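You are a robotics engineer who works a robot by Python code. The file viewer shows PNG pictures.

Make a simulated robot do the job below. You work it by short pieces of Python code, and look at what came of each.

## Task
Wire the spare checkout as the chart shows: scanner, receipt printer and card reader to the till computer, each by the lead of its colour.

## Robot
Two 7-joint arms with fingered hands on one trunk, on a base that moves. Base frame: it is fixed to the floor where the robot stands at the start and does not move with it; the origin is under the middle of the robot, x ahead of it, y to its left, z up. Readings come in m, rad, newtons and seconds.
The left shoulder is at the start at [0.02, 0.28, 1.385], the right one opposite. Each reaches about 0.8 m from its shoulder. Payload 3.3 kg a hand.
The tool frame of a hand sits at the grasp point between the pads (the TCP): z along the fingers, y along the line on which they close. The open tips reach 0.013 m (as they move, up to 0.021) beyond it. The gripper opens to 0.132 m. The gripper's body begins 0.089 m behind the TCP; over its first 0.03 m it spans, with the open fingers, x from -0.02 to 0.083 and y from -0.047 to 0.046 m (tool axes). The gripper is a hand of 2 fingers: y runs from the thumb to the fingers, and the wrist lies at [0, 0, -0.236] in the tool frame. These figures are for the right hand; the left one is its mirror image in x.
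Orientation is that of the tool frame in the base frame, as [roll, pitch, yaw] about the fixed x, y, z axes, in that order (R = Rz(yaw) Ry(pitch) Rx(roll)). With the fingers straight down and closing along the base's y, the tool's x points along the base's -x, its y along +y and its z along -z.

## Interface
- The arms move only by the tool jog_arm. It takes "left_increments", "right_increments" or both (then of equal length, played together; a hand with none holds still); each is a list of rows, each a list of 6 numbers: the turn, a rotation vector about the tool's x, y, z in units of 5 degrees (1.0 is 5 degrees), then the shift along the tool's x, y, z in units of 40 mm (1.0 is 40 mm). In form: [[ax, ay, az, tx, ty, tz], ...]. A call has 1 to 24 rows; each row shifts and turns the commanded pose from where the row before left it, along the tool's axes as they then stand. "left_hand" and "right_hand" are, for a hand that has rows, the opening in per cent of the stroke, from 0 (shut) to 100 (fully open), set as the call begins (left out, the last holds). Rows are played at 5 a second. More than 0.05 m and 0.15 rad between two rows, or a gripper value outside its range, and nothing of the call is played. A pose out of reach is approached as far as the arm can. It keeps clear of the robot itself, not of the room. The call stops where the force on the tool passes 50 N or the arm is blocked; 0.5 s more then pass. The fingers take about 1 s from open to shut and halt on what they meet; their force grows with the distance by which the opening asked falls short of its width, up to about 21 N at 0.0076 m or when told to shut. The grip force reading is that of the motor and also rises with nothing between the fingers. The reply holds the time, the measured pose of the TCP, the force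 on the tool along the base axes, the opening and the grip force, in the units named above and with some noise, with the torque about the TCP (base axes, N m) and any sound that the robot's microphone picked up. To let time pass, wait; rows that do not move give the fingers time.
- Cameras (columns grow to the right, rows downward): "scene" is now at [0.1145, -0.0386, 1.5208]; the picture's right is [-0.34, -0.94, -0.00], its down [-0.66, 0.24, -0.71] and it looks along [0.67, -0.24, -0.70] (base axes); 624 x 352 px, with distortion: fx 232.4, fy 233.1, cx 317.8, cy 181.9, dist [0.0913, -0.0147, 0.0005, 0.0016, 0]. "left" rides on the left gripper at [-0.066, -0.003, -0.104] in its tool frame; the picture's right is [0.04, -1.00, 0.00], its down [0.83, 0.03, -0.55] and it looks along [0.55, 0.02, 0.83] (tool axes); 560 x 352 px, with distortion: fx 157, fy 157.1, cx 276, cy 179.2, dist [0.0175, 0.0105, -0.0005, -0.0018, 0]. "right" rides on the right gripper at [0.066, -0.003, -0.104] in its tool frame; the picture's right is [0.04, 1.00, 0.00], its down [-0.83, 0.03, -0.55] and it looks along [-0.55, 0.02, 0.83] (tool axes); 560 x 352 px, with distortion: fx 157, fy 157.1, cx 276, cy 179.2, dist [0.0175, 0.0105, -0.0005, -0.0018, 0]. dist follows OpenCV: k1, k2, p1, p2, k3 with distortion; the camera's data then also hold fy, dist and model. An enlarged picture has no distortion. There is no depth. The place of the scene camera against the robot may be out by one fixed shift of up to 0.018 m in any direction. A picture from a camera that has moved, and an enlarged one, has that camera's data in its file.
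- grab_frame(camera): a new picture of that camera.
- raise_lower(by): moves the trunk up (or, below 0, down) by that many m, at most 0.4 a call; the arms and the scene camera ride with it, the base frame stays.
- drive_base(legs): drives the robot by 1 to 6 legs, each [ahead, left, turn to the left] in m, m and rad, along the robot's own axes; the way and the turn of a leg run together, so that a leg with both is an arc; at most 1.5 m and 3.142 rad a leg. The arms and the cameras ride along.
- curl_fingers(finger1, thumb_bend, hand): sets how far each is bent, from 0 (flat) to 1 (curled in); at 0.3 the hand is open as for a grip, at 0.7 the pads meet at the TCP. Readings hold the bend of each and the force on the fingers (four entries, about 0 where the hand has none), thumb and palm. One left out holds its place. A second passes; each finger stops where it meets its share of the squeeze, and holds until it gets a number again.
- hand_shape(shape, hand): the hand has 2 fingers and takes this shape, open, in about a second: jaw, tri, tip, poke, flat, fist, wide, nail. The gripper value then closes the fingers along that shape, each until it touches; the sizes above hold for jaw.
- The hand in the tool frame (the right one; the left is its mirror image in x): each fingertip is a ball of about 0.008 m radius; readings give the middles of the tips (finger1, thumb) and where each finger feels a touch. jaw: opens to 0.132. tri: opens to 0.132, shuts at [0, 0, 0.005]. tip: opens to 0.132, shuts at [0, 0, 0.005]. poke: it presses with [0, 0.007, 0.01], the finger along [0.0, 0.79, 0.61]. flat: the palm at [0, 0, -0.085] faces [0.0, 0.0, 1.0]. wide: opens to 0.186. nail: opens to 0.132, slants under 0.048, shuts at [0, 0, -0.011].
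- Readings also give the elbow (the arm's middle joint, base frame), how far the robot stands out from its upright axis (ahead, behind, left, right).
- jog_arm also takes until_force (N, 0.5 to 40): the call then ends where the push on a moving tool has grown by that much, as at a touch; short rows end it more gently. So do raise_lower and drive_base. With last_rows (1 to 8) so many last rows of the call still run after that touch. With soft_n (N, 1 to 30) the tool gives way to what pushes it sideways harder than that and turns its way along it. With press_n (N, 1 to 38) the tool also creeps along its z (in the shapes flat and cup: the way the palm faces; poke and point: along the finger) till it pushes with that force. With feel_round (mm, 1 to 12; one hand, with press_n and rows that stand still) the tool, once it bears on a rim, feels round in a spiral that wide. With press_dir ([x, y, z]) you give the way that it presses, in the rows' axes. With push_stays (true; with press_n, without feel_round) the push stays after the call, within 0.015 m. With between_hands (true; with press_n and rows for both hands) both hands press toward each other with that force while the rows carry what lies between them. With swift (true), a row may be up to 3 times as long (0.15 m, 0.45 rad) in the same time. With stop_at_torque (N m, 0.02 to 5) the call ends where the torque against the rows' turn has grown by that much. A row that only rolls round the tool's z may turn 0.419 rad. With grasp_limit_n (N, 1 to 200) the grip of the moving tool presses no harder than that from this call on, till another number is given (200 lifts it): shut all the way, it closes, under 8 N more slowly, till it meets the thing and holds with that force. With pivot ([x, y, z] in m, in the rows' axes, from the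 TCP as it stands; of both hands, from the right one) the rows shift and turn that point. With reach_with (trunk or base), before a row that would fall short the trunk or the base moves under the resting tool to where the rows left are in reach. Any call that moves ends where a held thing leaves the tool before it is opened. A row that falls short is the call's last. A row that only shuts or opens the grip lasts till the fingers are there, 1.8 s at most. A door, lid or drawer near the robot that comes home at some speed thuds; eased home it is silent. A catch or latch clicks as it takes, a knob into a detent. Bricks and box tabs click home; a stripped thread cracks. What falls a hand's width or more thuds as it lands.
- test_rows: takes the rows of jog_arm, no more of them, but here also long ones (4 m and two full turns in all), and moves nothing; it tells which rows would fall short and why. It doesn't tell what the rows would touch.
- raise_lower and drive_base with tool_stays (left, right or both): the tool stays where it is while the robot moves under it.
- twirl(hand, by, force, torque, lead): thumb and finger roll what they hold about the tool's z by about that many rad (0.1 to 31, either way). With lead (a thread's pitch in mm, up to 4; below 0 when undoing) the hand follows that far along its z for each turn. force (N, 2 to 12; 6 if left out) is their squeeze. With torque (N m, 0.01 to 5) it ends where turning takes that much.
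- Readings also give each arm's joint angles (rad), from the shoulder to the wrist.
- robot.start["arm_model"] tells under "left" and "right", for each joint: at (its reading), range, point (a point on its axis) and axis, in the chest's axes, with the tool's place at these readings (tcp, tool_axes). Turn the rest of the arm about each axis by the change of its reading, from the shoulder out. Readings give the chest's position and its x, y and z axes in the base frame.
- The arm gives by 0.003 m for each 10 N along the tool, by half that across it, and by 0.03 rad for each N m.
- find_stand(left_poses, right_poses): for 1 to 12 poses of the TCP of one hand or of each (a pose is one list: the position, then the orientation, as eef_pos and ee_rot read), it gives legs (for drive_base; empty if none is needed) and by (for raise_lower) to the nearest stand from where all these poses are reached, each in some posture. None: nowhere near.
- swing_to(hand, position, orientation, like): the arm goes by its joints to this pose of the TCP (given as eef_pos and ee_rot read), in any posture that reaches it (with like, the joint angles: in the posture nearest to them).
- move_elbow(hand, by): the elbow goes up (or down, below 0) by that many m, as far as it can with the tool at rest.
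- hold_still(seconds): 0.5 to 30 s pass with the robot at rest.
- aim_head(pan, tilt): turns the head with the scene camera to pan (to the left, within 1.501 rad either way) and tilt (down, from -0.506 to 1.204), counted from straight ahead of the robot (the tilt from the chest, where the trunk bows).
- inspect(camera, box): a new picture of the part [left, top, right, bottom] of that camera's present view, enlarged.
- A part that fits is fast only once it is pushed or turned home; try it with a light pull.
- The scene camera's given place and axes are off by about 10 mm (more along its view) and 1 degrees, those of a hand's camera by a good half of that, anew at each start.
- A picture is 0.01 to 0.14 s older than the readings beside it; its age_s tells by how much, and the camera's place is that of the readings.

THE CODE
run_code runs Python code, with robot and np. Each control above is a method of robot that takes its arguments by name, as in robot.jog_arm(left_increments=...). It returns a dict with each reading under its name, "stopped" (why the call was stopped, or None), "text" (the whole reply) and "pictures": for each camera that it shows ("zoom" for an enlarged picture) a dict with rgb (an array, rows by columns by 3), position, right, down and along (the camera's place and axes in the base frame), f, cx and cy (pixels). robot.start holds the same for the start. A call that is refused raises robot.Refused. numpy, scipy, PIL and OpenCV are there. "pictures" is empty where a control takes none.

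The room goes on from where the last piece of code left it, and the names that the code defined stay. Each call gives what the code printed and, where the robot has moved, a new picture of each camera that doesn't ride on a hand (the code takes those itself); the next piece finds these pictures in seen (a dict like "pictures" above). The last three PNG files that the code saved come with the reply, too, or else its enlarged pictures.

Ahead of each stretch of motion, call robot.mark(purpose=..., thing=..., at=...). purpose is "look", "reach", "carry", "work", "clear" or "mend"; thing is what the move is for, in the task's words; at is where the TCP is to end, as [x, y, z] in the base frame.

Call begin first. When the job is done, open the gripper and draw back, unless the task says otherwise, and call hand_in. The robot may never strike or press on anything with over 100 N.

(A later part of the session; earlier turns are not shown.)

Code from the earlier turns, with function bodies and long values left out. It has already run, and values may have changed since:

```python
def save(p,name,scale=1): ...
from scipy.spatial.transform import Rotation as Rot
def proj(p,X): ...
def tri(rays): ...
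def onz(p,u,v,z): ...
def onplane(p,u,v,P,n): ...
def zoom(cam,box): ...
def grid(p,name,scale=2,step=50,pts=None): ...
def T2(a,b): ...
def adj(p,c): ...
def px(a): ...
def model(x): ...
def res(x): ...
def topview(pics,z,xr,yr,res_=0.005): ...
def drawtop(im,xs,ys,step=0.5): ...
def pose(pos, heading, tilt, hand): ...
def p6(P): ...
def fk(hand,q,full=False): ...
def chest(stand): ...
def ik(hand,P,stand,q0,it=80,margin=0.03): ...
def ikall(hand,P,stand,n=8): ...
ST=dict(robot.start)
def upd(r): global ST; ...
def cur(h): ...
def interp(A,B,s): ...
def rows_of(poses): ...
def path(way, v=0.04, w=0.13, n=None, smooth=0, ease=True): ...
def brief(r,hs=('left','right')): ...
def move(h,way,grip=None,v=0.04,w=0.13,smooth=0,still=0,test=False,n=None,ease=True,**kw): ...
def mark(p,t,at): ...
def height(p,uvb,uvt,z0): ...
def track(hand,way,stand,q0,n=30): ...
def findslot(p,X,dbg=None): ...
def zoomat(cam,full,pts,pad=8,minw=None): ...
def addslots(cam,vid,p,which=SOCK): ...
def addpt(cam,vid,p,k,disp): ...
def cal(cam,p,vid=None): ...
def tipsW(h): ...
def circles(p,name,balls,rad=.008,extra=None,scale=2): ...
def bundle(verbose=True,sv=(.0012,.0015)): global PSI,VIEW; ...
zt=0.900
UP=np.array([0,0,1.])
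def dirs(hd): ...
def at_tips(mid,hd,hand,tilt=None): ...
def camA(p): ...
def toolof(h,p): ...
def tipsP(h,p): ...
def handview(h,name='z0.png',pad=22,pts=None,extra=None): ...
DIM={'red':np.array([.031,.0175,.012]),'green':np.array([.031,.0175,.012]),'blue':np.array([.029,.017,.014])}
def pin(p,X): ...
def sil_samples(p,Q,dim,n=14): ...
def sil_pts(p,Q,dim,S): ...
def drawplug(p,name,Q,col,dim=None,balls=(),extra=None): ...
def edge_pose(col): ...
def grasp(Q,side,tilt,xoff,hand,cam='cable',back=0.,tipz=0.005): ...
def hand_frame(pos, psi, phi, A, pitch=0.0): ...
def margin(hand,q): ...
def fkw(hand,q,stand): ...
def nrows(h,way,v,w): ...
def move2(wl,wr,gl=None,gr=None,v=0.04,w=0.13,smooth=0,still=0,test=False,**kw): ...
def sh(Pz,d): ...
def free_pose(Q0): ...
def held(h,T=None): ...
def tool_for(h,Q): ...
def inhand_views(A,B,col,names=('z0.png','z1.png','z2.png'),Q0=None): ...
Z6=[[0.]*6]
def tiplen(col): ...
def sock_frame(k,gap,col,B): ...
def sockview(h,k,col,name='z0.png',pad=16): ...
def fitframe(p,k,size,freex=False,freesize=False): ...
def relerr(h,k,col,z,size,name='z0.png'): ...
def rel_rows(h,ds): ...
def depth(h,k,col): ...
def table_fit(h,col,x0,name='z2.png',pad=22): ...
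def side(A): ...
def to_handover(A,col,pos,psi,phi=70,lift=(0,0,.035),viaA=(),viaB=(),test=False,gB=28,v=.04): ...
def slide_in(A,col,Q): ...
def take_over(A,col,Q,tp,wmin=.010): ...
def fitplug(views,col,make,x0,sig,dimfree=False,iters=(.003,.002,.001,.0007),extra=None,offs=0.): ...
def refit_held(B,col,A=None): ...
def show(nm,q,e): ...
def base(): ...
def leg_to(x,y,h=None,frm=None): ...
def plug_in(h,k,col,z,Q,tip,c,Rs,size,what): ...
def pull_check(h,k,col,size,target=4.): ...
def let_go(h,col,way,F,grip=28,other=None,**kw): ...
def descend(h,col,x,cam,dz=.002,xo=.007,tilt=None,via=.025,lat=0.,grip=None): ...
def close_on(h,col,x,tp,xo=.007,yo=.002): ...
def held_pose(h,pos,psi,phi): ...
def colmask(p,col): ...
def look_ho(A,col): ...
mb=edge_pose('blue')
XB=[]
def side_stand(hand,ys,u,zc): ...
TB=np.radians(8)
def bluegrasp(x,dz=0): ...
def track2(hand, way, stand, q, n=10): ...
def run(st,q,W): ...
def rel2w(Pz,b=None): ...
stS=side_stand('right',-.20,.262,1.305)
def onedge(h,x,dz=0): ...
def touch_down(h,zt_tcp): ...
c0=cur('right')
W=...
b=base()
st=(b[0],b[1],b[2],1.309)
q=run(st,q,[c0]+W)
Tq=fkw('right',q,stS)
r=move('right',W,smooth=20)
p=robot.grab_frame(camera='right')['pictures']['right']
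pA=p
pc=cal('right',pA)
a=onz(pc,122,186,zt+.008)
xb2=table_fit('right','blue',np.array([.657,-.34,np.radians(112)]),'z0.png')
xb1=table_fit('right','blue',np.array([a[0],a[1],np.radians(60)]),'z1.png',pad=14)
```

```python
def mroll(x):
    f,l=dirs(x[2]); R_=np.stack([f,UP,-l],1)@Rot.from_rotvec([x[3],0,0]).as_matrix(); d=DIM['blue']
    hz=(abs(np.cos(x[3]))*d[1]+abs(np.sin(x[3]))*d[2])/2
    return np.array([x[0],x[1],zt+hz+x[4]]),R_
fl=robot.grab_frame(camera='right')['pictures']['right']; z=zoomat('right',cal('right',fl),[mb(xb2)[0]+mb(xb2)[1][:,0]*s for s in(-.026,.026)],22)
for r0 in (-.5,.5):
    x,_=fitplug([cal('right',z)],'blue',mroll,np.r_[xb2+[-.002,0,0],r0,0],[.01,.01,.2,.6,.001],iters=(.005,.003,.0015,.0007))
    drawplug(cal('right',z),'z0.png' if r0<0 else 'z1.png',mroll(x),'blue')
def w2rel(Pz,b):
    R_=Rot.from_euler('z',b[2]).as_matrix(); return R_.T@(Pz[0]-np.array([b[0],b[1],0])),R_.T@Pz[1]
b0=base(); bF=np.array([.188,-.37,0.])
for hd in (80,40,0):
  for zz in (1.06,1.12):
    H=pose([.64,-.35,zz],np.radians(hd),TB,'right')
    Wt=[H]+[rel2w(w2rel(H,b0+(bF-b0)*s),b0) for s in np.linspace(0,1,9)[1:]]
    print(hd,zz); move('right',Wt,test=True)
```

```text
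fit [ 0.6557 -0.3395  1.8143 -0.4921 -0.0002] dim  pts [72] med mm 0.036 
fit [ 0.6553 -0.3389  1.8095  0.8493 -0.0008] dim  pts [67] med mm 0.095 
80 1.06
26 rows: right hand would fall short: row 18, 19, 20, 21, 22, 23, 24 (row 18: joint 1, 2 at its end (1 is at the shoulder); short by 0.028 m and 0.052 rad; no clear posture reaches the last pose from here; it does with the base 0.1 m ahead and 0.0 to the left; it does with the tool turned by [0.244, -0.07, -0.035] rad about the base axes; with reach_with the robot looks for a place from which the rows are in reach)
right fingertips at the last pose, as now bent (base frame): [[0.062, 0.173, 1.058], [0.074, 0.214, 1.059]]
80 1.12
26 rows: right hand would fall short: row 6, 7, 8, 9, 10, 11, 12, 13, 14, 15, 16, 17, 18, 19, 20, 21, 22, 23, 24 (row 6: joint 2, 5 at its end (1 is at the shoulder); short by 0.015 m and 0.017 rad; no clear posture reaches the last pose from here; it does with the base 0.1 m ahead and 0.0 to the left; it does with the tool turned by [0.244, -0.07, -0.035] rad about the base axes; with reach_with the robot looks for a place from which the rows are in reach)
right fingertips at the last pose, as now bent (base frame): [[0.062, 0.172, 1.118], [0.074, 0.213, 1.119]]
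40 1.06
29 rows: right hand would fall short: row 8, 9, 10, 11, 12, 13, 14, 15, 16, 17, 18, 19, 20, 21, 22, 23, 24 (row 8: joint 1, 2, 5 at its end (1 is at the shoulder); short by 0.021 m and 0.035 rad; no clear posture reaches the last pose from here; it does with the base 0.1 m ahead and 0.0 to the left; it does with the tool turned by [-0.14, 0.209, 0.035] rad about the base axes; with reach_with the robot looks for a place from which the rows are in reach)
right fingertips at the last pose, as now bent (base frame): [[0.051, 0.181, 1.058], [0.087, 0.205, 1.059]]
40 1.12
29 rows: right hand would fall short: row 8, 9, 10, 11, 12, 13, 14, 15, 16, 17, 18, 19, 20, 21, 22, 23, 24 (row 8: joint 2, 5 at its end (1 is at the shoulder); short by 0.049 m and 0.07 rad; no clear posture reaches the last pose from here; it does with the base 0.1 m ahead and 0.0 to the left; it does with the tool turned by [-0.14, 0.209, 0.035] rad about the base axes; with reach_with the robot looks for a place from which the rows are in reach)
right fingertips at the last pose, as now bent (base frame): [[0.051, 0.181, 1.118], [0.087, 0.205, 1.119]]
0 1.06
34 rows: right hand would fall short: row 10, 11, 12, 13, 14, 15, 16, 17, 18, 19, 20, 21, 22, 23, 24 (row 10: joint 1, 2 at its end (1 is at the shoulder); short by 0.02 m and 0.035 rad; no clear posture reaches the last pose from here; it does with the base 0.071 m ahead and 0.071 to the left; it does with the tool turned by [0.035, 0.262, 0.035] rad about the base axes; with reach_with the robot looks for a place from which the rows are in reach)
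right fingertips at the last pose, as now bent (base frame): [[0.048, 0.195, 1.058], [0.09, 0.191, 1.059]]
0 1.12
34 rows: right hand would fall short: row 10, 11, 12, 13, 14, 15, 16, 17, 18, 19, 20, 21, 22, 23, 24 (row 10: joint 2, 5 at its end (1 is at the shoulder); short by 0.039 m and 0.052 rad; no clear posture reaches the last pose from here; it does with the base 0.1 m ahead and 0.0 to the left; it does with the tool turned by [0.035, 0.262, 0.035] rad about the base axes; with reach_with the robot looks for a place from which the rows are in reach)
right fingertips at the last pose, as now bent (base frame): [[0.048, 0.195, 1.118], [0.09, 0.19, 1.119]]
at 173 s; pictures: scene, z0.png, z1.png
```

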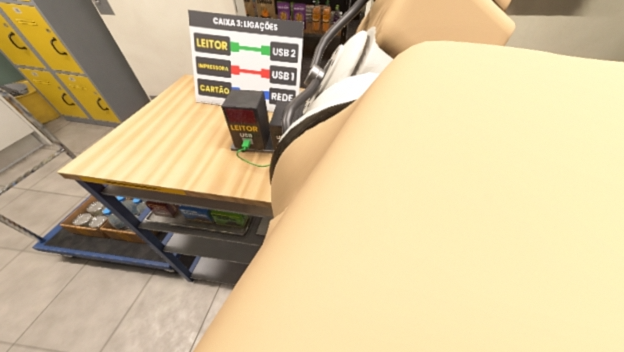

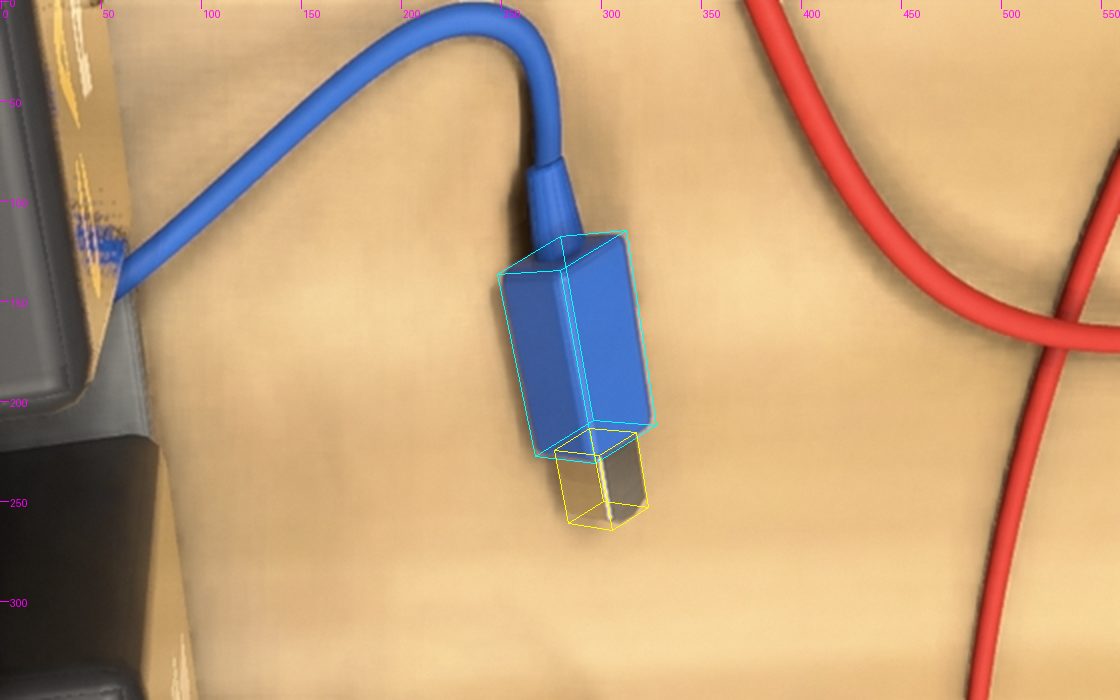

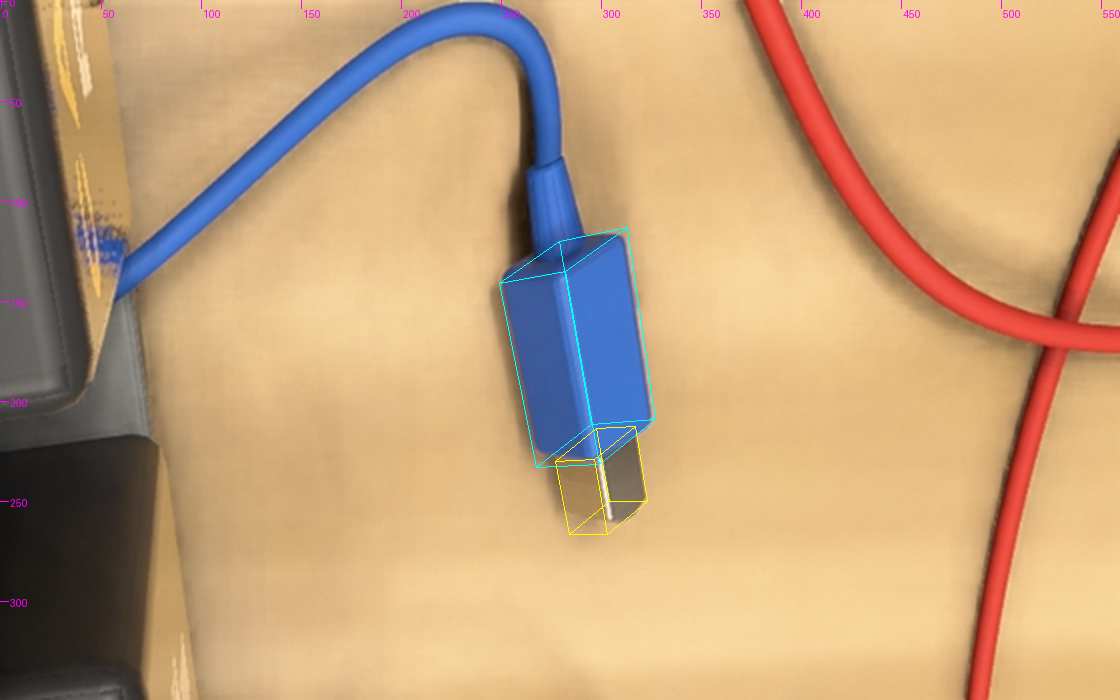

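```python
import re
def tpose(pos,hd,phi,tilt=TB):
    Q=hand_frame(pos,np.radians(hd),np.radians(phi),'right')[0]
    return grasp(Q,[0,1,0],tilt,.002,'right','cable')
def ttest(h,way,n=24):
    rr=rows_of(path([cur(h)]+list(way),n=n,ease=False)); t=robot.test_rows(**{h+'_increments':rr})['text'].split('\n')[0]
    m=re.search(r'\((row \d+:.*?);.*?short by ([\d.]+) m',t)
    return 'OK' if 'every row' in t else (m.group(1)+' '+m.group(2) if m else t[:150])
for pos in ([.62,-.33,.97],[.60,-.25,1.0]):
  for hd in (70,20):
    for phi in (0,25,50):
        H=tpose(pos,hd,phi)
        Wt=[tpose([.66,-.33,1.06],75,0),H]+[rel2w(w2rel(H,b0+(bF-b0)*s),b0) for s in np.linspace(0,1,9)[1:]]
        print(pos,hd,phi,ttest('right',Wt))
```

```text
[0.62, -0.33, 0.97] 70 0 row 24: the arm would meet the robot's body 0.01
[0.62, -0.33, 0.97] 70 25 row 23: the arm would meet the robot's body 0.014
[0.62, -0.33, 0.97] 70 50 row 14: joint 1 at its end (1 is at the shoulder) 0.023
[0.62, -0.33, 0.97] 20 0 row 18: joint 1, 2 at its end (1 is at the shoulder) 0.034
[0.62, -0.33, 0.97] 20 25 OK
[0.62, -0.33, 0.97] 20 50 OK
[0.6, -0.25, 1.0] 70 0 row 22: the arm would meet the robot's body 0.011
[0.6, -0.25, 1.0] 70 25 row 22: the arm would meet the robot's body 0.037
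[0.6, -0.25, 1.0] 70 50 row 20: the arm is stretched 0.01
[0.6, -0.25, 1.0] 20 0 row 16: joint 1, 2 at its end (1 is at the shoulder) 0.005
[0.6, -0.25, 1.0] 20 25 OK
[0.6, -0.25, 1.0] 20 50 OK
at 173 s; pictures: scene
```

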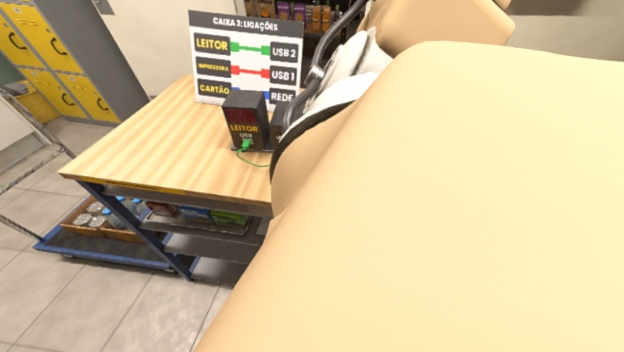

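```python
def eq(H,b): return rel2w(w2rel(H,b),base())
for bT in ([.08,-.30,1.459],[.10,-.37,1.459]):
  bT=np.array(bT)
  for pos in ([.61,-.32,1.02],[.60,-.30,1.0]):
    for hd,phi in ((30,30),(20,40),(10,50),(0,60),(-15,70)):
        H=tpose(pos,hd,phi)
        HO=tpose([.61,-.35,1.02],-20,70)
        Wt=[eq(tpose([.70,-.31,1.07],45,10),bT),eq(H,bT)]+[eq(H,bT*[1,1,1-s]) for s in np.linspace(0,1,7)[1:]]+[eq(H,bF),eq(HO,bF)]
        print(bT,pos,hd,phi,ttest('right',Wt))
```

```text
[ 0.08  -0.3    1.459] [0.61, -0.32, 1.02] 30 30 OK
[ 0.08  -0.3    1.459] [0.61, -0.32, 1.02] 20 40 OK
[ 0.08  -0.3    1.459] [0.61, -0.32, 1.02] 10 50 OK
[ 0.08  -0.3    1.459] [0.61, -0.32, 1.02] 0 60 row 8: joint 2, 3 at its end (1 is at the shoulder) 0.009
[ 0.08  -0.3    1.459] [0.61, -0.32, 1.02] -15 70 row 8: joint 2, 3 at its end (1 is at the shoulder) 0.007
[ 0.08  -0.3    1.459] [0.6, -0.3, 1.0] 30 30 OK
[ 0.08  -0.3    1.459] [0.6, -0.3, 1.0] 20 40 OK
[ 0.08  -0.3    1.459] [0.6, -0.3, 1.0] 10 50 OK
[ 0.08  -0.3    1.459] [0.6, -0.3, 1.0] 0 60 row 8: joint 2, 3 at its end (1 is at the shoulder) 0.008
[ 0.08  -0.3    1.459] [0.6, -0.3, 1.0] -15 70 row 8: joint 2, 3 at its end (1 is at the shoulder) 0.009
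[ 0.1   -0.37   1.459] [0.61, -0.32, 1.02] 30 30 row 17: the arm would meet the robot's body 0.009
[ 0.1   -0.37   1.459] [0.61, -0.32, 1.02] 20 40 OK
[ 0.1   -0.37   1.459] [0.61, -0.32, 1.02] 10 50 OK
[ 0.1   -0.37   1.459] [0.61, -0.32, 1.02] 0 60 row 9: joint 2, 3 at its end (1 is at the shoulder) 0.006
[ 0.1   -0.37   1.459] [0.61, -0.32, 1.02] -15 70 row 9: joint 2, 3 at its end (1 is at the shoulder) 0.009
[ 0.1   -0.37   1.459] [0.6, -0.3, 1.0] 30 30 row 17: the arm would meet the robot's body 0.027
[ 0.1   -0.37   1.459] [0.6, -0.3, 1.0] 20 40 OK
[ 0.1   -0.37   1.459] [0.6, -0.3, 1.0] 10 50 OK
[ 0.1   -0.37   1.459] [0.6, -0.3, 1.0] 0 60 row 9: joint 2, 3 at its end (1 is at the shoulder) 0.009
[ 0.1   -0.37   1.459] [0.6, -0.3, 1.0] -15 70 row 9: joint 2, 3 at its end (1 is at the shoulder) 0.013
at 173 s; pictures: scene
```

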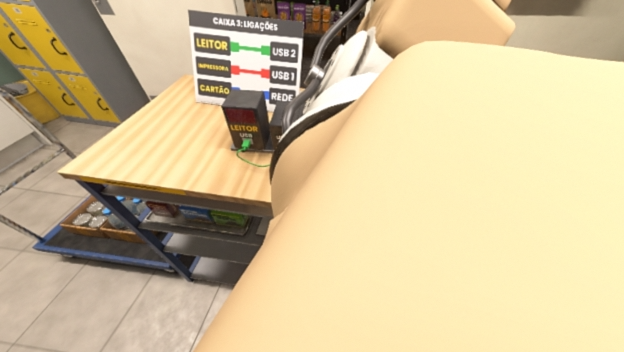

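```python
G=grasp(mb(xb1),[0,1,0],TB,.007,'right','cable')
mark('reach','blue plug',G[0])
lg=leg_to(stS[0],stS[1]); print(lg)
r=upd(robot.drive_base(legs=[lg])); brief(r,['right'])
xb1=table_fit('right','blue',xb1,'z1.png',pad=18)
p=robot.grab_frame(camera='right')['pictures']['right']; save(p,'z0.png',2)
for tl in (8,5,2,0):
    G=grasp(mb(xb1),[0,1,0],np.radians(tl),.007,'right','cable'); G=sh(G,UP*.002)
    print(tl,G[0],ttest('right',[sh(G,[-.02,-.01,.11]),sh(G,UP*.03),G]))
```

```text
[0.08779467562291413, -0.19335180675673178, 0.0]
t 174.9 stopped None base [0.2377, -0.191, 1.463] chest z 1.3066
right pos [0.9289, -0.2537, 1.065] rot [3.141, 0.139, -1.743] F [-0.4, -0.1, 0.4] w 0.0266 gf 0.0 
   q [0.524, 2.398, -1.614, 1.698, -0.435, 0.632, -0.241] elbow [0.7259, -0.3205, 1.4772]
fit [ 1.0661 -0.2043  1.0018] dim  pts [57] med mm 0.039 
8 [ 1.0695 -0.199   0.9148] row 24: the arm is stretched 0.009
5 [ 1.0696 -0.1988  0.9148] row 23: joint 1 at its end (1 is at the shoulder) 0.007
2 [ 1.0698 -0.1986  0.9148] row 21: the arm is stretched 0.004
0 [ 1.0699 -0.1984  0.9148] row 21: joint 1 at its end (1 is at the shoulder) 0.011
at 175 s; pictures: scene, z1.png, z0.png
```

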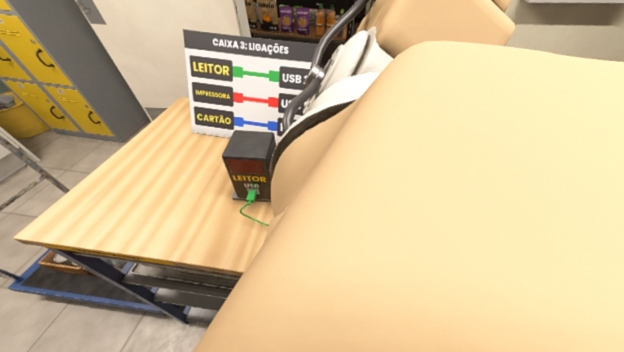

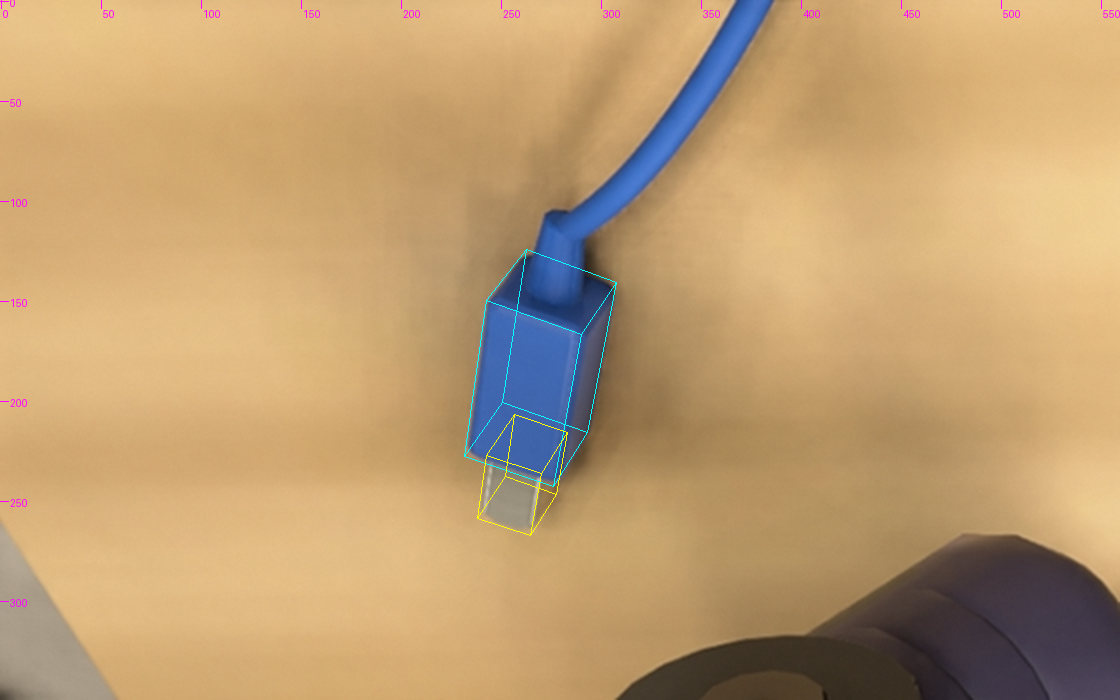

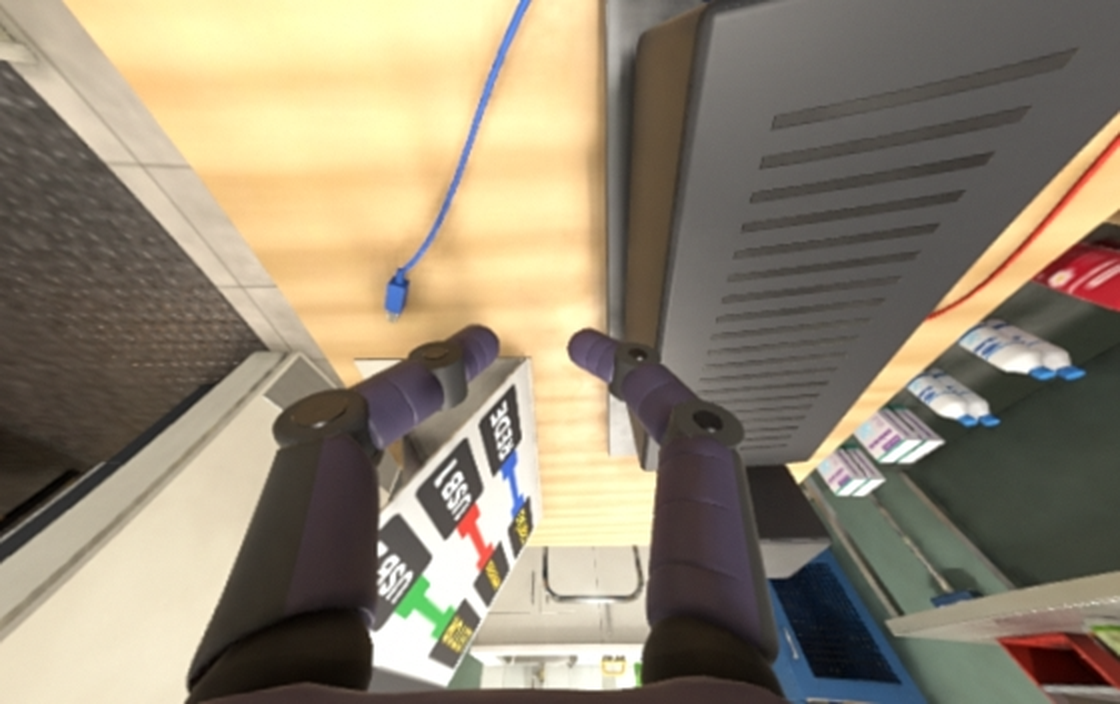

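```python
for tl in (8,4):
    G=sh(grasp(mb(xb1),[0,1,0],np.radians(tl),.007,'right','cable'),UP*.002)
    move('right',[sh(G,[-.02,-.01,.11]),sh(G,UP*.03),G],test=True)
    for dz in (.04,.06,.08,.10):
        print(tl,dz,ttest('right',[sh(G,[-.02,-.01,.13]),sh(G,UP*(.03+dz)),sh(G,UP*dz),sh(G,[.006,0,dz])]))
print(ST['chest position'],ST['chest axes'])
```

```text
8 rows: right hand would fall short: row 8 (row 8: the arm is stretched; short by 0.008 m and 0.0 rad; another posture of the arm reaches the last pose; with reach_with the robot looks for a place from which the rows are in reach)
right fingertips at the last pose, as now bent (base frame): [[1.052, -0.186, 0.91], [1.088, -0.21, 0.911]]
8 0.04 OK
8 0.06 OK
8 0.08 OK
8 0.1 OK
8 rows: right hand would fall short: row 7, 8 (row 7: joint 1 at its end (1 is at the shoulder); short by 0.008 m and 0.0 rad; another posture of the arm reaches the last pose; with reach_with the robot looks for a place from which the rows are in reach)
right fingertips at the last pose, as now bent (base frame): [[1.052, -0.187, 0.909], [1.088, -0.21, 0.91]]
4 0.04 OK
4 0.06 OK
4 0.08 OK
4 0.1 OK
[0.2434, -0.1884, 1.3066] [[0.1073, 0.9942, -0.0077], [-0.9942, 0.1073, 0.002], [0.0029, 0.0074, 1.0]]
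at 175 s; pictures: scene
```

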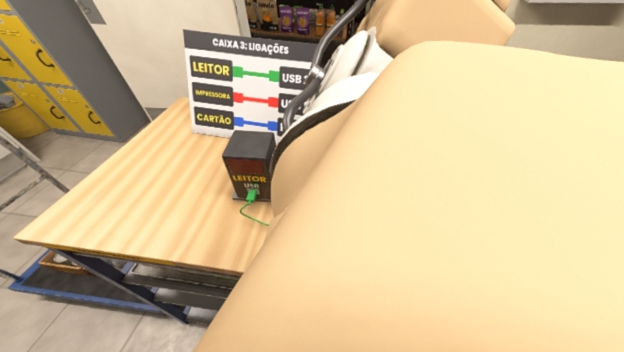

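```python
T1=np.radians(4)
G=sh(grasp(mb(xb1),[0,1,0],T1,.007,'right','cable'),UP*.002)
mark('reach','blue plug',G[0])
r=move('right',[sh(G,UP*.118)],grip=23); brief(r,['right'])
r=upd(robot.raise_lower(by=-.08)); brief(r,['right']); print(r['chest axes'],r['chest position'])
xb1=table_fit('right','blue',xb1,'z1.png',pad=22)
p=robot.grab_frame(camera='right')['pictures']['right']; save(p,'z0.png',2)
G=sh(grasp(mb(xb1),[0,1,0],T1,.007,'right','cable'),UP*.002); print(G[0],ttest('right',[sh(G,UP*.025),G],6))
```

```text
t 176.6 stopped None base [0.2373, -0.1912, 1.463] chest z 1.3089
right pos [1.0702, -0.1991, 1.0322] rot [3.141, 0.07, -2.137] F [-0.3, -0.5, -0.1] w 0.0305 gf 0.0 
   q [-0.175, 1.826, -1.075, 0.674, -0.508, 1.061, 0.12] elbow [0.8101, -0.2097, 1.3554]
  NOTE ["right joints allow a turn about the tool's z of: [3.142, -4.189]"]
t 178.1 stopped None base [0.2373, -0.1911, 1.463] chest z 1.2308
right pos [1.0693, -0.1988, 0.9526] rot [-3.14, 0.071, -2.134] F [-0.2, -0.1, 0.5] w 0.0305 gf 0.1 
   q [-0.14, 1.82, -1.075, 0.672, -0.548, 1.049, 0.082] elbow [0.8085, -0.2086, 1.2743]
[[0.1072, 0.9941, -0.019], [-0.9942, 0.1072, 0.0018], [0.0038, 0.0187, 0.9998]] [0.2418, -0.1873, 1.2308]
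fit [ 1.0673 -0.205   1.0096] dim  pts [73] med mm 0.08 
[ 1.0708 -0.1993  0.9148] OK
at 178 s; pictures: scene, z1.png, z0.png
```

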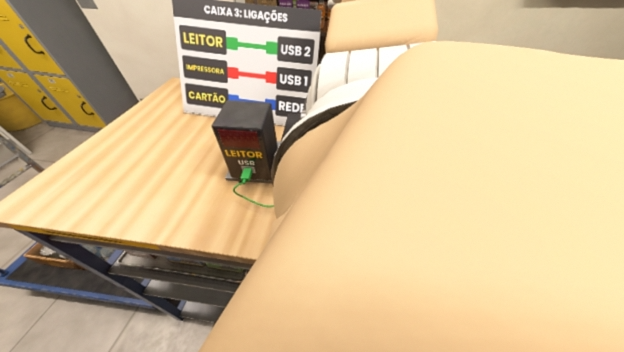

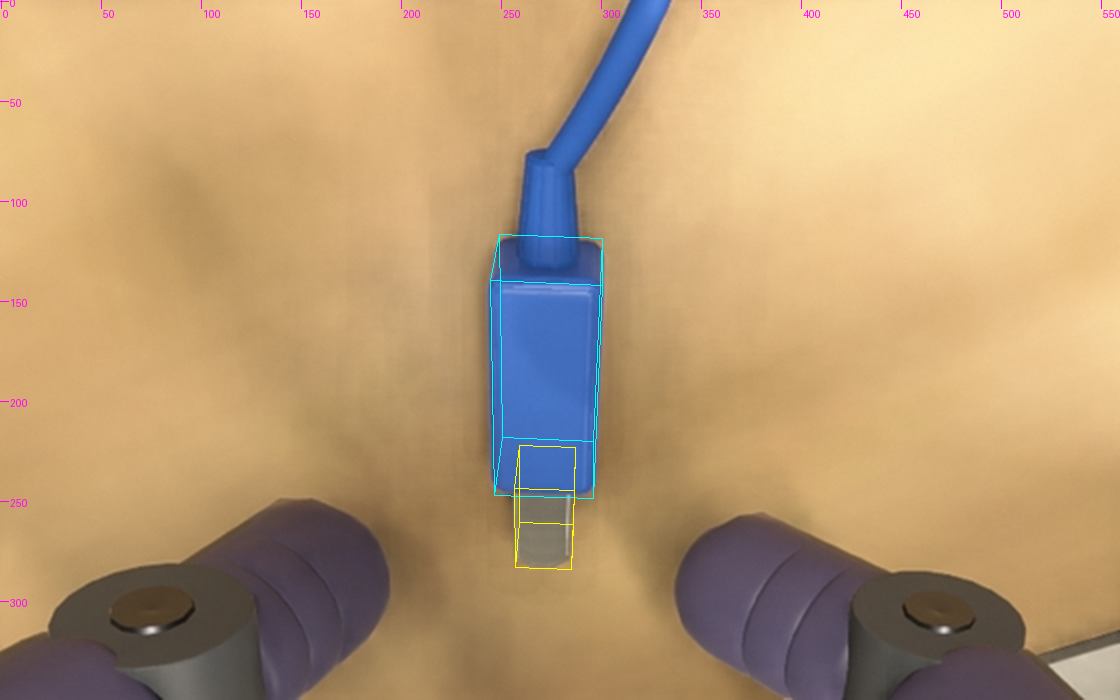

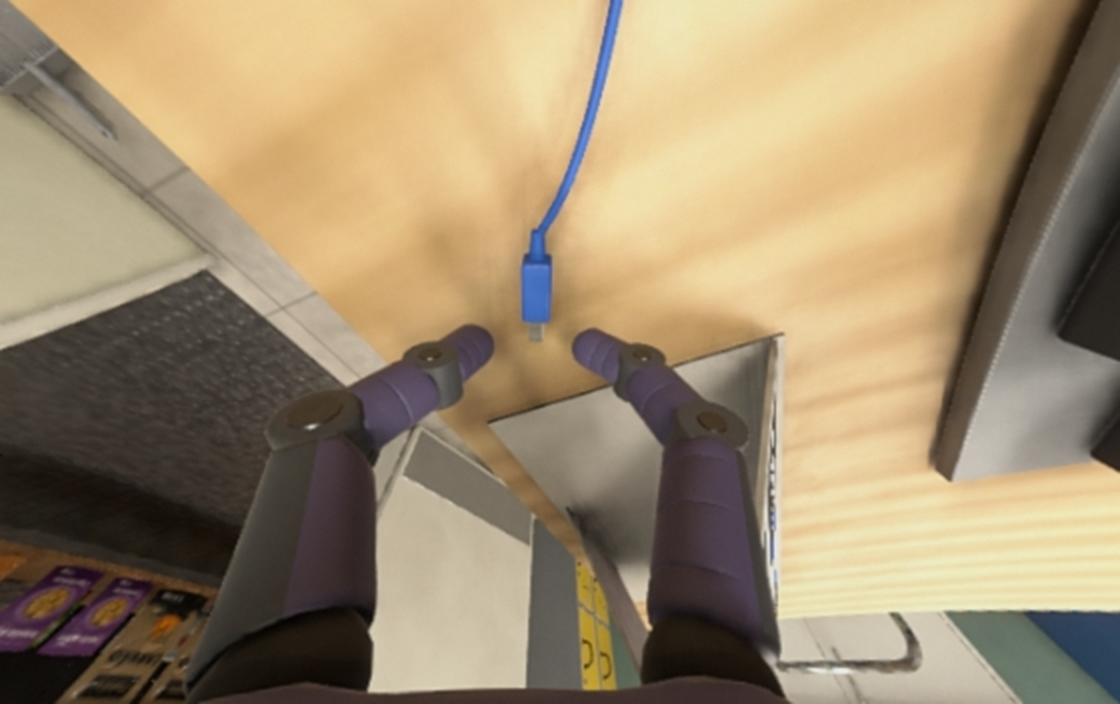

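```python
xb1,tp=descend('right','blue',xb1,'cable',dz=.0025,xo=.007,tilt=T1,via=.02)
print(tp, ST['right_mean force'])
```

```text
t 178.9 stopped None base [0.2373, -0.1912, 1.463] chest z 1.2307
right pos [1.0704, -0.2004, 0.9149] rot [3.141, 0.069, -2.134] F [-0.3, 0.0, -0.1] w 0.0306 gf 0.1 
   q [-0.248, 1.735, -1.004, 0.632, -0.457, 1.019, 0.141] elbow [0.8105, -0.2106, 1.2489]
  NOTE ["right joints allow a turn about the tool's z of: [2.967, -4.189]"]
[ 1.0708 -0.1993  0.9153]
fit [ 1.0667 -0.2064  1.0055] dim  pts [73] med mm 0.073 
tips in plug frame [array([ 0.0066,  0.002 , -0.0236]), array([0.0071, 0.0031, 0.0229])]
[ 0.0069  0.0025 -0.0003] [0.1, 0.07, 1.18]
at 179 s; pictures: scene, z0.png
```

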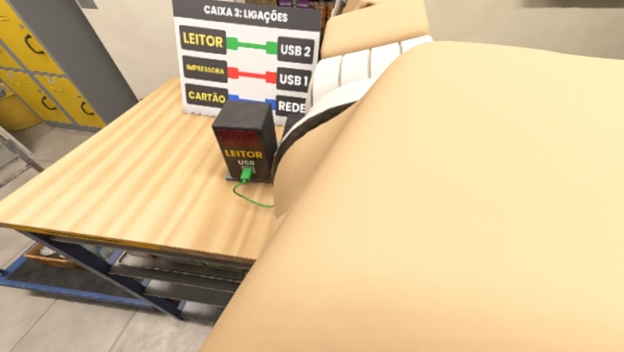

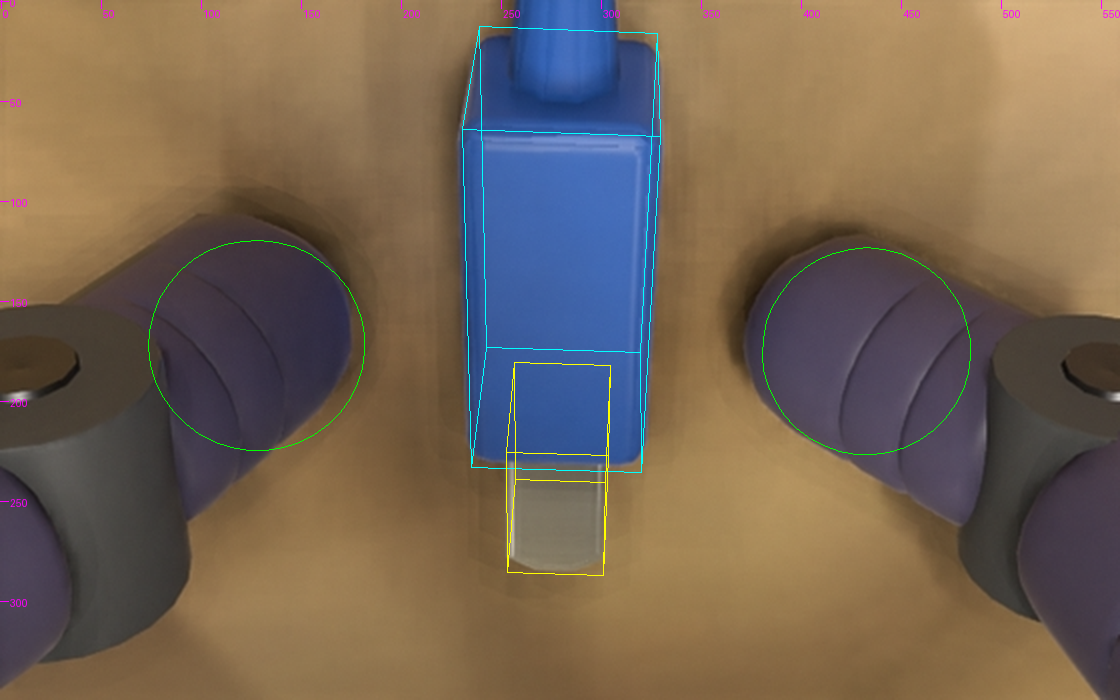

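```python
xb1=close_on('right','blue',xb1,tp,xo=.007,yo=.0025)
```

```text
t 180.8 stopped None base [0.2373, -0.1912, 1.463] chest z 1.2307
right pos [1.0705, -0.2004, 0.9147] rot [-3.14, 0.069, -2.134] F [0.0, -0.6, -0.6] w 0.0105 gf 14.3 
   q [-0.246, 1.735, -1.004, 0.632, -0.459, 1.018, 0.14] elbow [0.8105, -0.2106, 1.2489]
  NOTE ['left_mean force: [0.03, -0.06, 0.04]', 'right_mean force: [-0.24, 0.32, 0.1]', 'right_touch: [[-0.0001, 0.0064, 0.0055], [-0.0001, -0.0075, 0.0047]]', "right joints allow a turn about the tool's z of: [2.967, -4.189]"]
[12.7, 0.1, 0.1, 0.0, 12.8, 0.0] [[0.0007, 0.0117, 0.0045], [-0.0003, -0.0137, 0.0042]]
fit [ 1.0682 -0.207   0.972 ] dim  pts [68] med mm 0.054 
(array([ 0.0066, -0.0019,  0.0064]), array([[-0.9967, -0.073 ,  0.0347],
       [-0.0348, -0.001 , -0.9994],
       [ 0.073 , -0.9973, -0.0015]])) [array([ 0.0053,  0.0023, -0.0138]), array([0.0072, 0.0027, 0.0116])]
at 181 s; pictures: scene, z1.png
```

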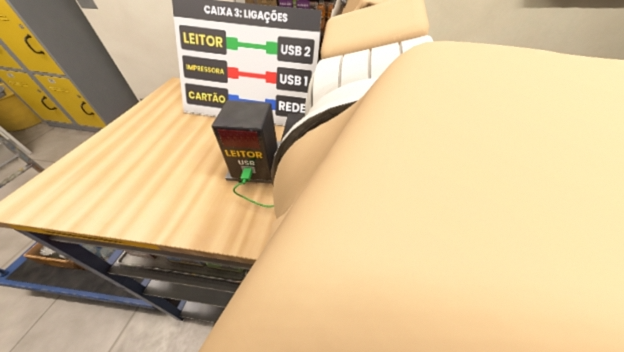

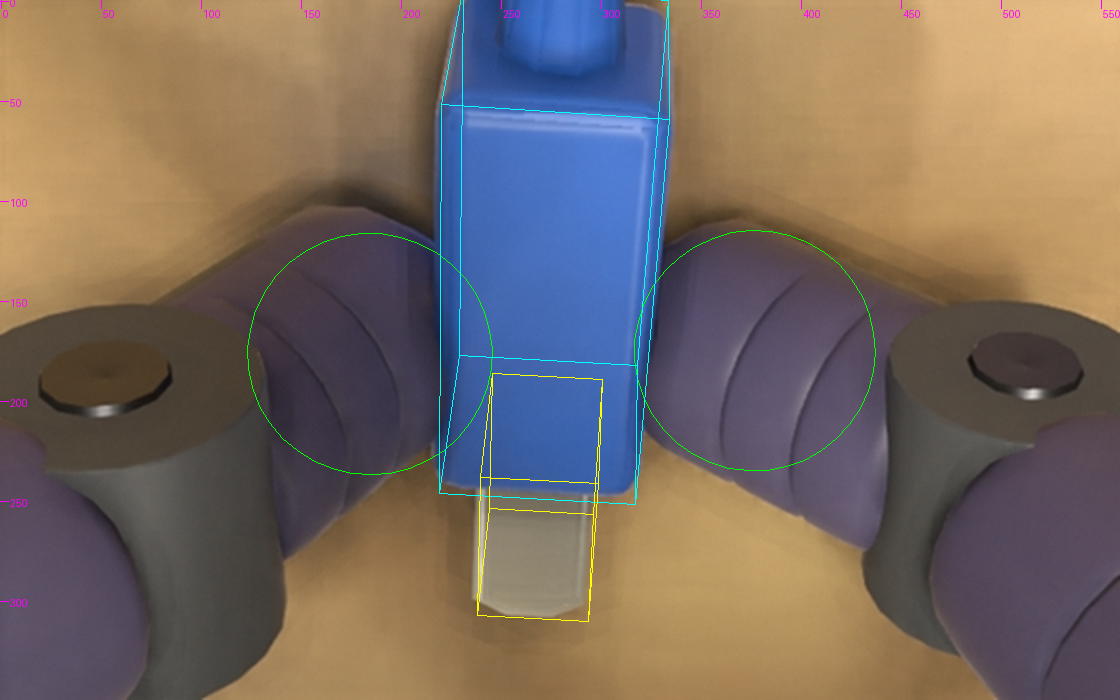

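```python
c0=cur('right')
mark('carry','blue plug',[.61,-.33,1.02])
r=move('right',[sh(c0,[-.004,-.003,.025]),sh(c0,[-.04,-.022,.065])],smooth=10,v=.03); brief(r,['right'])
r=upd(robot.raise_lower(by=.08)); brief(r,['right'])
p=robot.grab_frame(camera='right')['pictures']['right']; save(p,'z0.png',2)
def hp(pos,hd,phi): return held_pose('right',pos,hd,phi)
for bT in ([.08,-.30,1.463],[.09,-.33,1.463]):
  bT=np.array(bT)
  for pos in ([.61,-.32,1.02],):
    for hd,phi in ((30,30),(20,40),(10,50)):
        H=hp(pos,hd,phi); HO=hp([.61,-.35,1.02],-20,70)
        Wt=[eq(hp([.70,-.31,1.06],45,10),bT),eq(H,bT)]+[eq(H,bT*[1,1,1-s]) for s in np.linspace(0,1,7)[1:]]+[eq(H,bF),eq(HO,bF)]
        print(bT,pos,hd,phi,ttest('right',Wt))
```

```text
t 182.2 stopped None base [0.2373, -0.1912, 1.463] chest z 1.2307
right pos [1.0288, -0.2216, 0.9796] rot [3.14, 0.07, -2.136] F [0.0, 0.2, -0.4] w 0.0105 gf 14.3 
   q [0.342, 2.021, -1.309, 1.031, -0.785, 0.834, -0.072] elbow [0.7897, -0.2521, 1.3309]
  NOTE ['right_touch: [[-0.0011, 0.0059, 0.0048], [-0.0003, -0.0075, 0.0043]]', "right joints allow a turn about the tool's z of: [3.665, -4.538]"]
t 183.9 stopped None base [0.2373, -0.1912, 1.463] chest z 1.3087
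right pos [1.0309, -0.2205, 1.0593] rot [3.138, 0.07, -2.136] F [0.5, -0.3, 0.3] w 0.0105 gf 14.2 
   q [0.312, 2.018, -1.302, 1.026, -0.773, 0.843, -0.059] elbow [0.792, -0.2566, 1.4095]
  NOTE ['right_touch: [[0.0002, 0.0064, 0.0053], [0.0002, -0.0073, 0.0044]]']
[ 0.08  -0.3    1.463] [0.61, -0.32, 1.02] 30 30 row 17: joint 3 at its end (1 is at the shoulder) 0.029
[ 0.08  -0.3    1.463] [0.61, -0.32, 1.02] 20 40 row 18: the arm is stretched 0.008
[ 0.08  -0.3    1.463] [0.61, -0.32, 1.02] 10 50 OK
[ 0.09  -0.33   1.463] [0.61, -0.32, 1.02] 30 30 row 17: joint 3 at its end (1 is at the shoulder) 0.031
[ 0.09  -0.33   1.463] [0.61, -0.32, 1.02] 20 40 OK
[ 0.09  -0.33   1.463] [0.61, -0.32, 1.02] 10 50 OK
at 184 s; pictures: scene, z0.png
```

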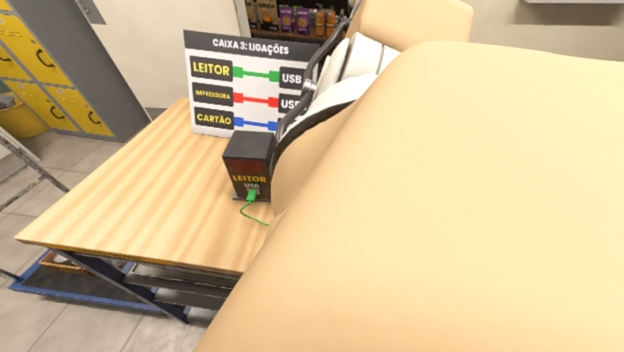

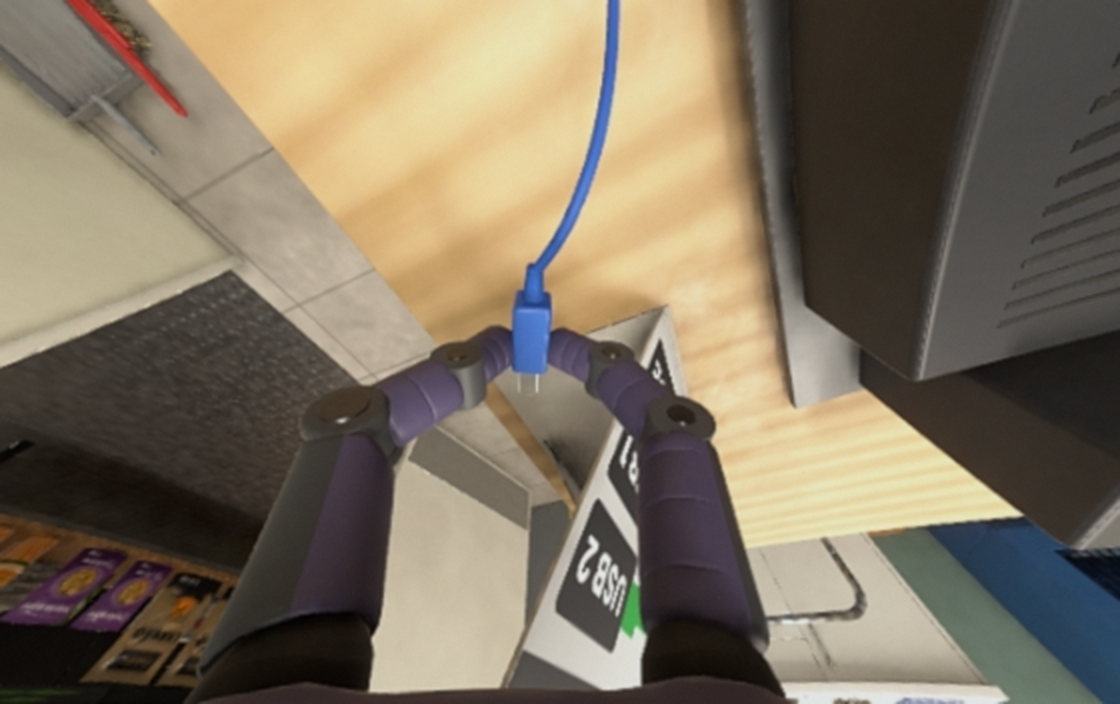

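```python
bT=np.array([.085,-.315,1.463])
mark('carry','blue plug',cur('right')[0]+[bT[0]-base()[0],bT[1]-base()[1],0])
r=upd(robot.drive_base(legs=[leg_to(bT[0],bT[1])])); brief(r,['right'])
p=robot.grab_frame(camera='right')['pictures']['right']; save(p,'z0.png',2)
bT=base()
for pos in ([.61,-.32,1.02],[.61,-.31,1.04]):
    for hd,phi in ((20,40),(15,45),(10,50),(15,55),(5,45)):
        H=hp(pos,hd,phi); HO=hp([.61,-.35,1.02],-20,70)
        Wt=[hp([.70,-.325,1.07],45,10),H]+[eq(H,bT*[1,1,1-s]) for s in np.linspace(0,1,7)[1:]]+[eq(H,bF),eq(HO,bF)]
        print(pos,hd,phi,ttest('right',Wt))
```

```text
t 186.0 stopped None base [0.0827, -0.3149, 1.467] chest z 1.3083
right pos [0.879, -0.3422, 1.0586] rot [3.138, 0.069, -2.134] F [0.8, 0.1, 0.2] w 0.0105 gf 14.2 
   q [0.305, 2.016, -1.297, 1.023, -0.775, 0.846, -0.059] elbow [0.6366, -0.376, 1.407]
  NOTE ['right_touch: [[0.0002, 0.0056, 0.0049], [-0.0007, -0.0079, 0.0044]]']
[0.61, -0.32, 1.02] 20 40 row 18: the arm is stretched 0.009
[0.61, -0.32, 1.02] 15 45 OK
[0.61, -0.32, 1.02] 10 50 OK
[0.61, -0.32, 1.02] 15 55 row 19: the arm is stretched 0.006
[0.61, -0.32, 1.02] 5 45 OK
[0.61, -0.31, 1.04] 20 40 row 18: the arm is stretched 0.008
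[0.61, -0.31, 1.04] 15 45 OK
[0.61, -0.31, 1.04] 10 50 OK
[0.61, -0.31, 1.04] 15 55 OK
[0.61, -0.31, 1.04] 5 45 OK
at 186 s; pictures: scene, z0.png
```

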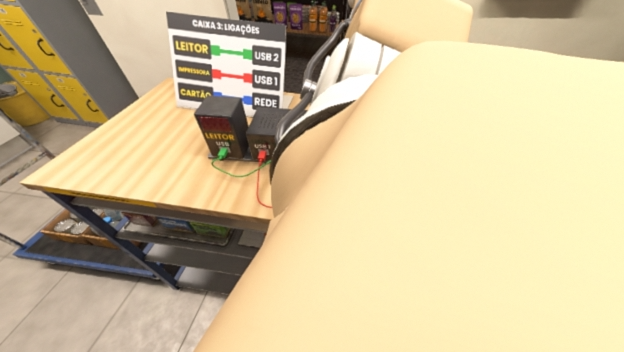

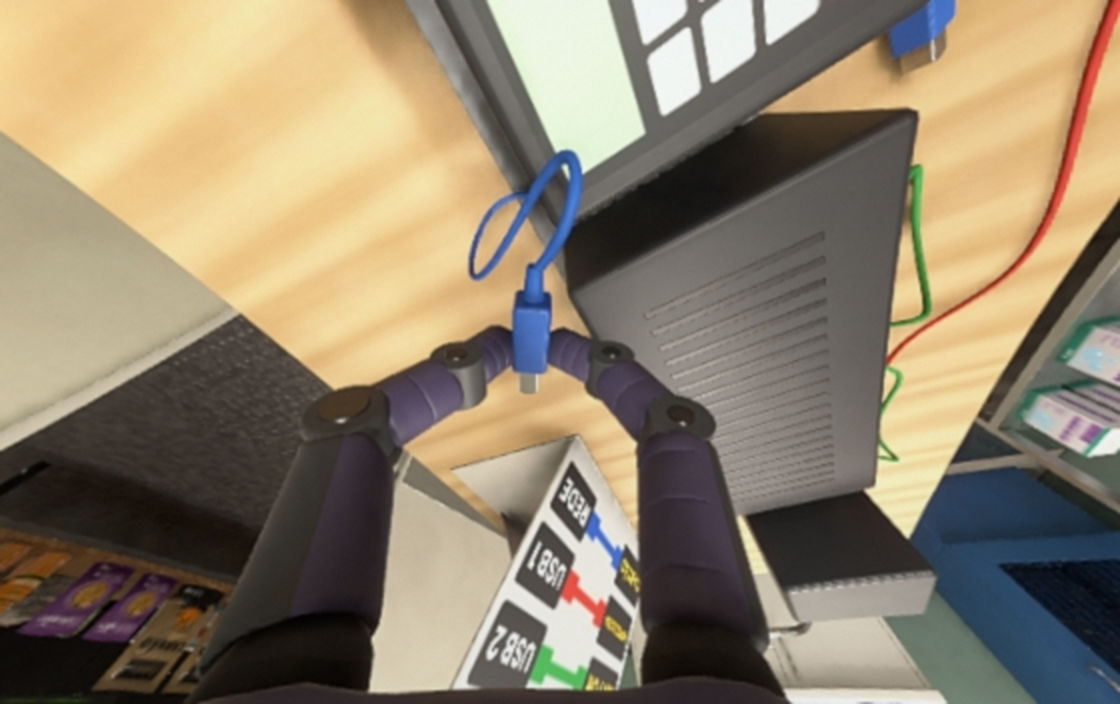

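```python
H=hp([.61,-.32,1.03],10,50)
Wc=[hp([.80,-.322,1.068],48,2),hp([.69,-.32,1.07],38,14),H]
print(ttest('right',Wc+[eq(H,bT*[1,1,1-s]) for s in np.linspace(0,1,7)[1:]]+[eq(H,bF),eq(HO,bF)]))
mark('carry','blue plug',H[0])
r=move('right',Wc,smooth=20,v=.028,w=.11); brief(r,['right'])
p=robot.grab_frame(camera='right')['pictures']['right']; save(p,'z0.png',2)
H=cur('right'); bT=base()
print(ttest('right',[eq(H,bT*[1,1,1-s]) for s in np.linspace(0,1,9)[1:]]+[eq(H,bF)]))
print(ttest('right',[eq(H,bT*[1,1,1-s]) for s in np.linspace(0,1,9)[1:]]+[eq(H,bF),eq(HO,bF)]))
```

```text
OK
t 190.7 stopped None base [0.0831, -0.3146, 1.467] chest z 1.3082
right pos [0.6152, -0.3238, 1.0372] rot [2.268, 0.074, -2.998] F [-0.1, 0.4, 0.0] w 0.0106 gf 13.9 
   q [0.791, 2.395, -2.541, 2.028, 0.719, 0.674, 0.93] elbow [0.5593, -0.5053, 1.4387]
  NOTE ['right_touch: [[-0.0001, 0.006, 0.0051], [0.0008, -0.0079, 0.0036]]', "right joints allow a turn about the tool's z of: [2.094, -3.84]"]
OK
OK
at 191 s; pictures: scene, z0.png
```

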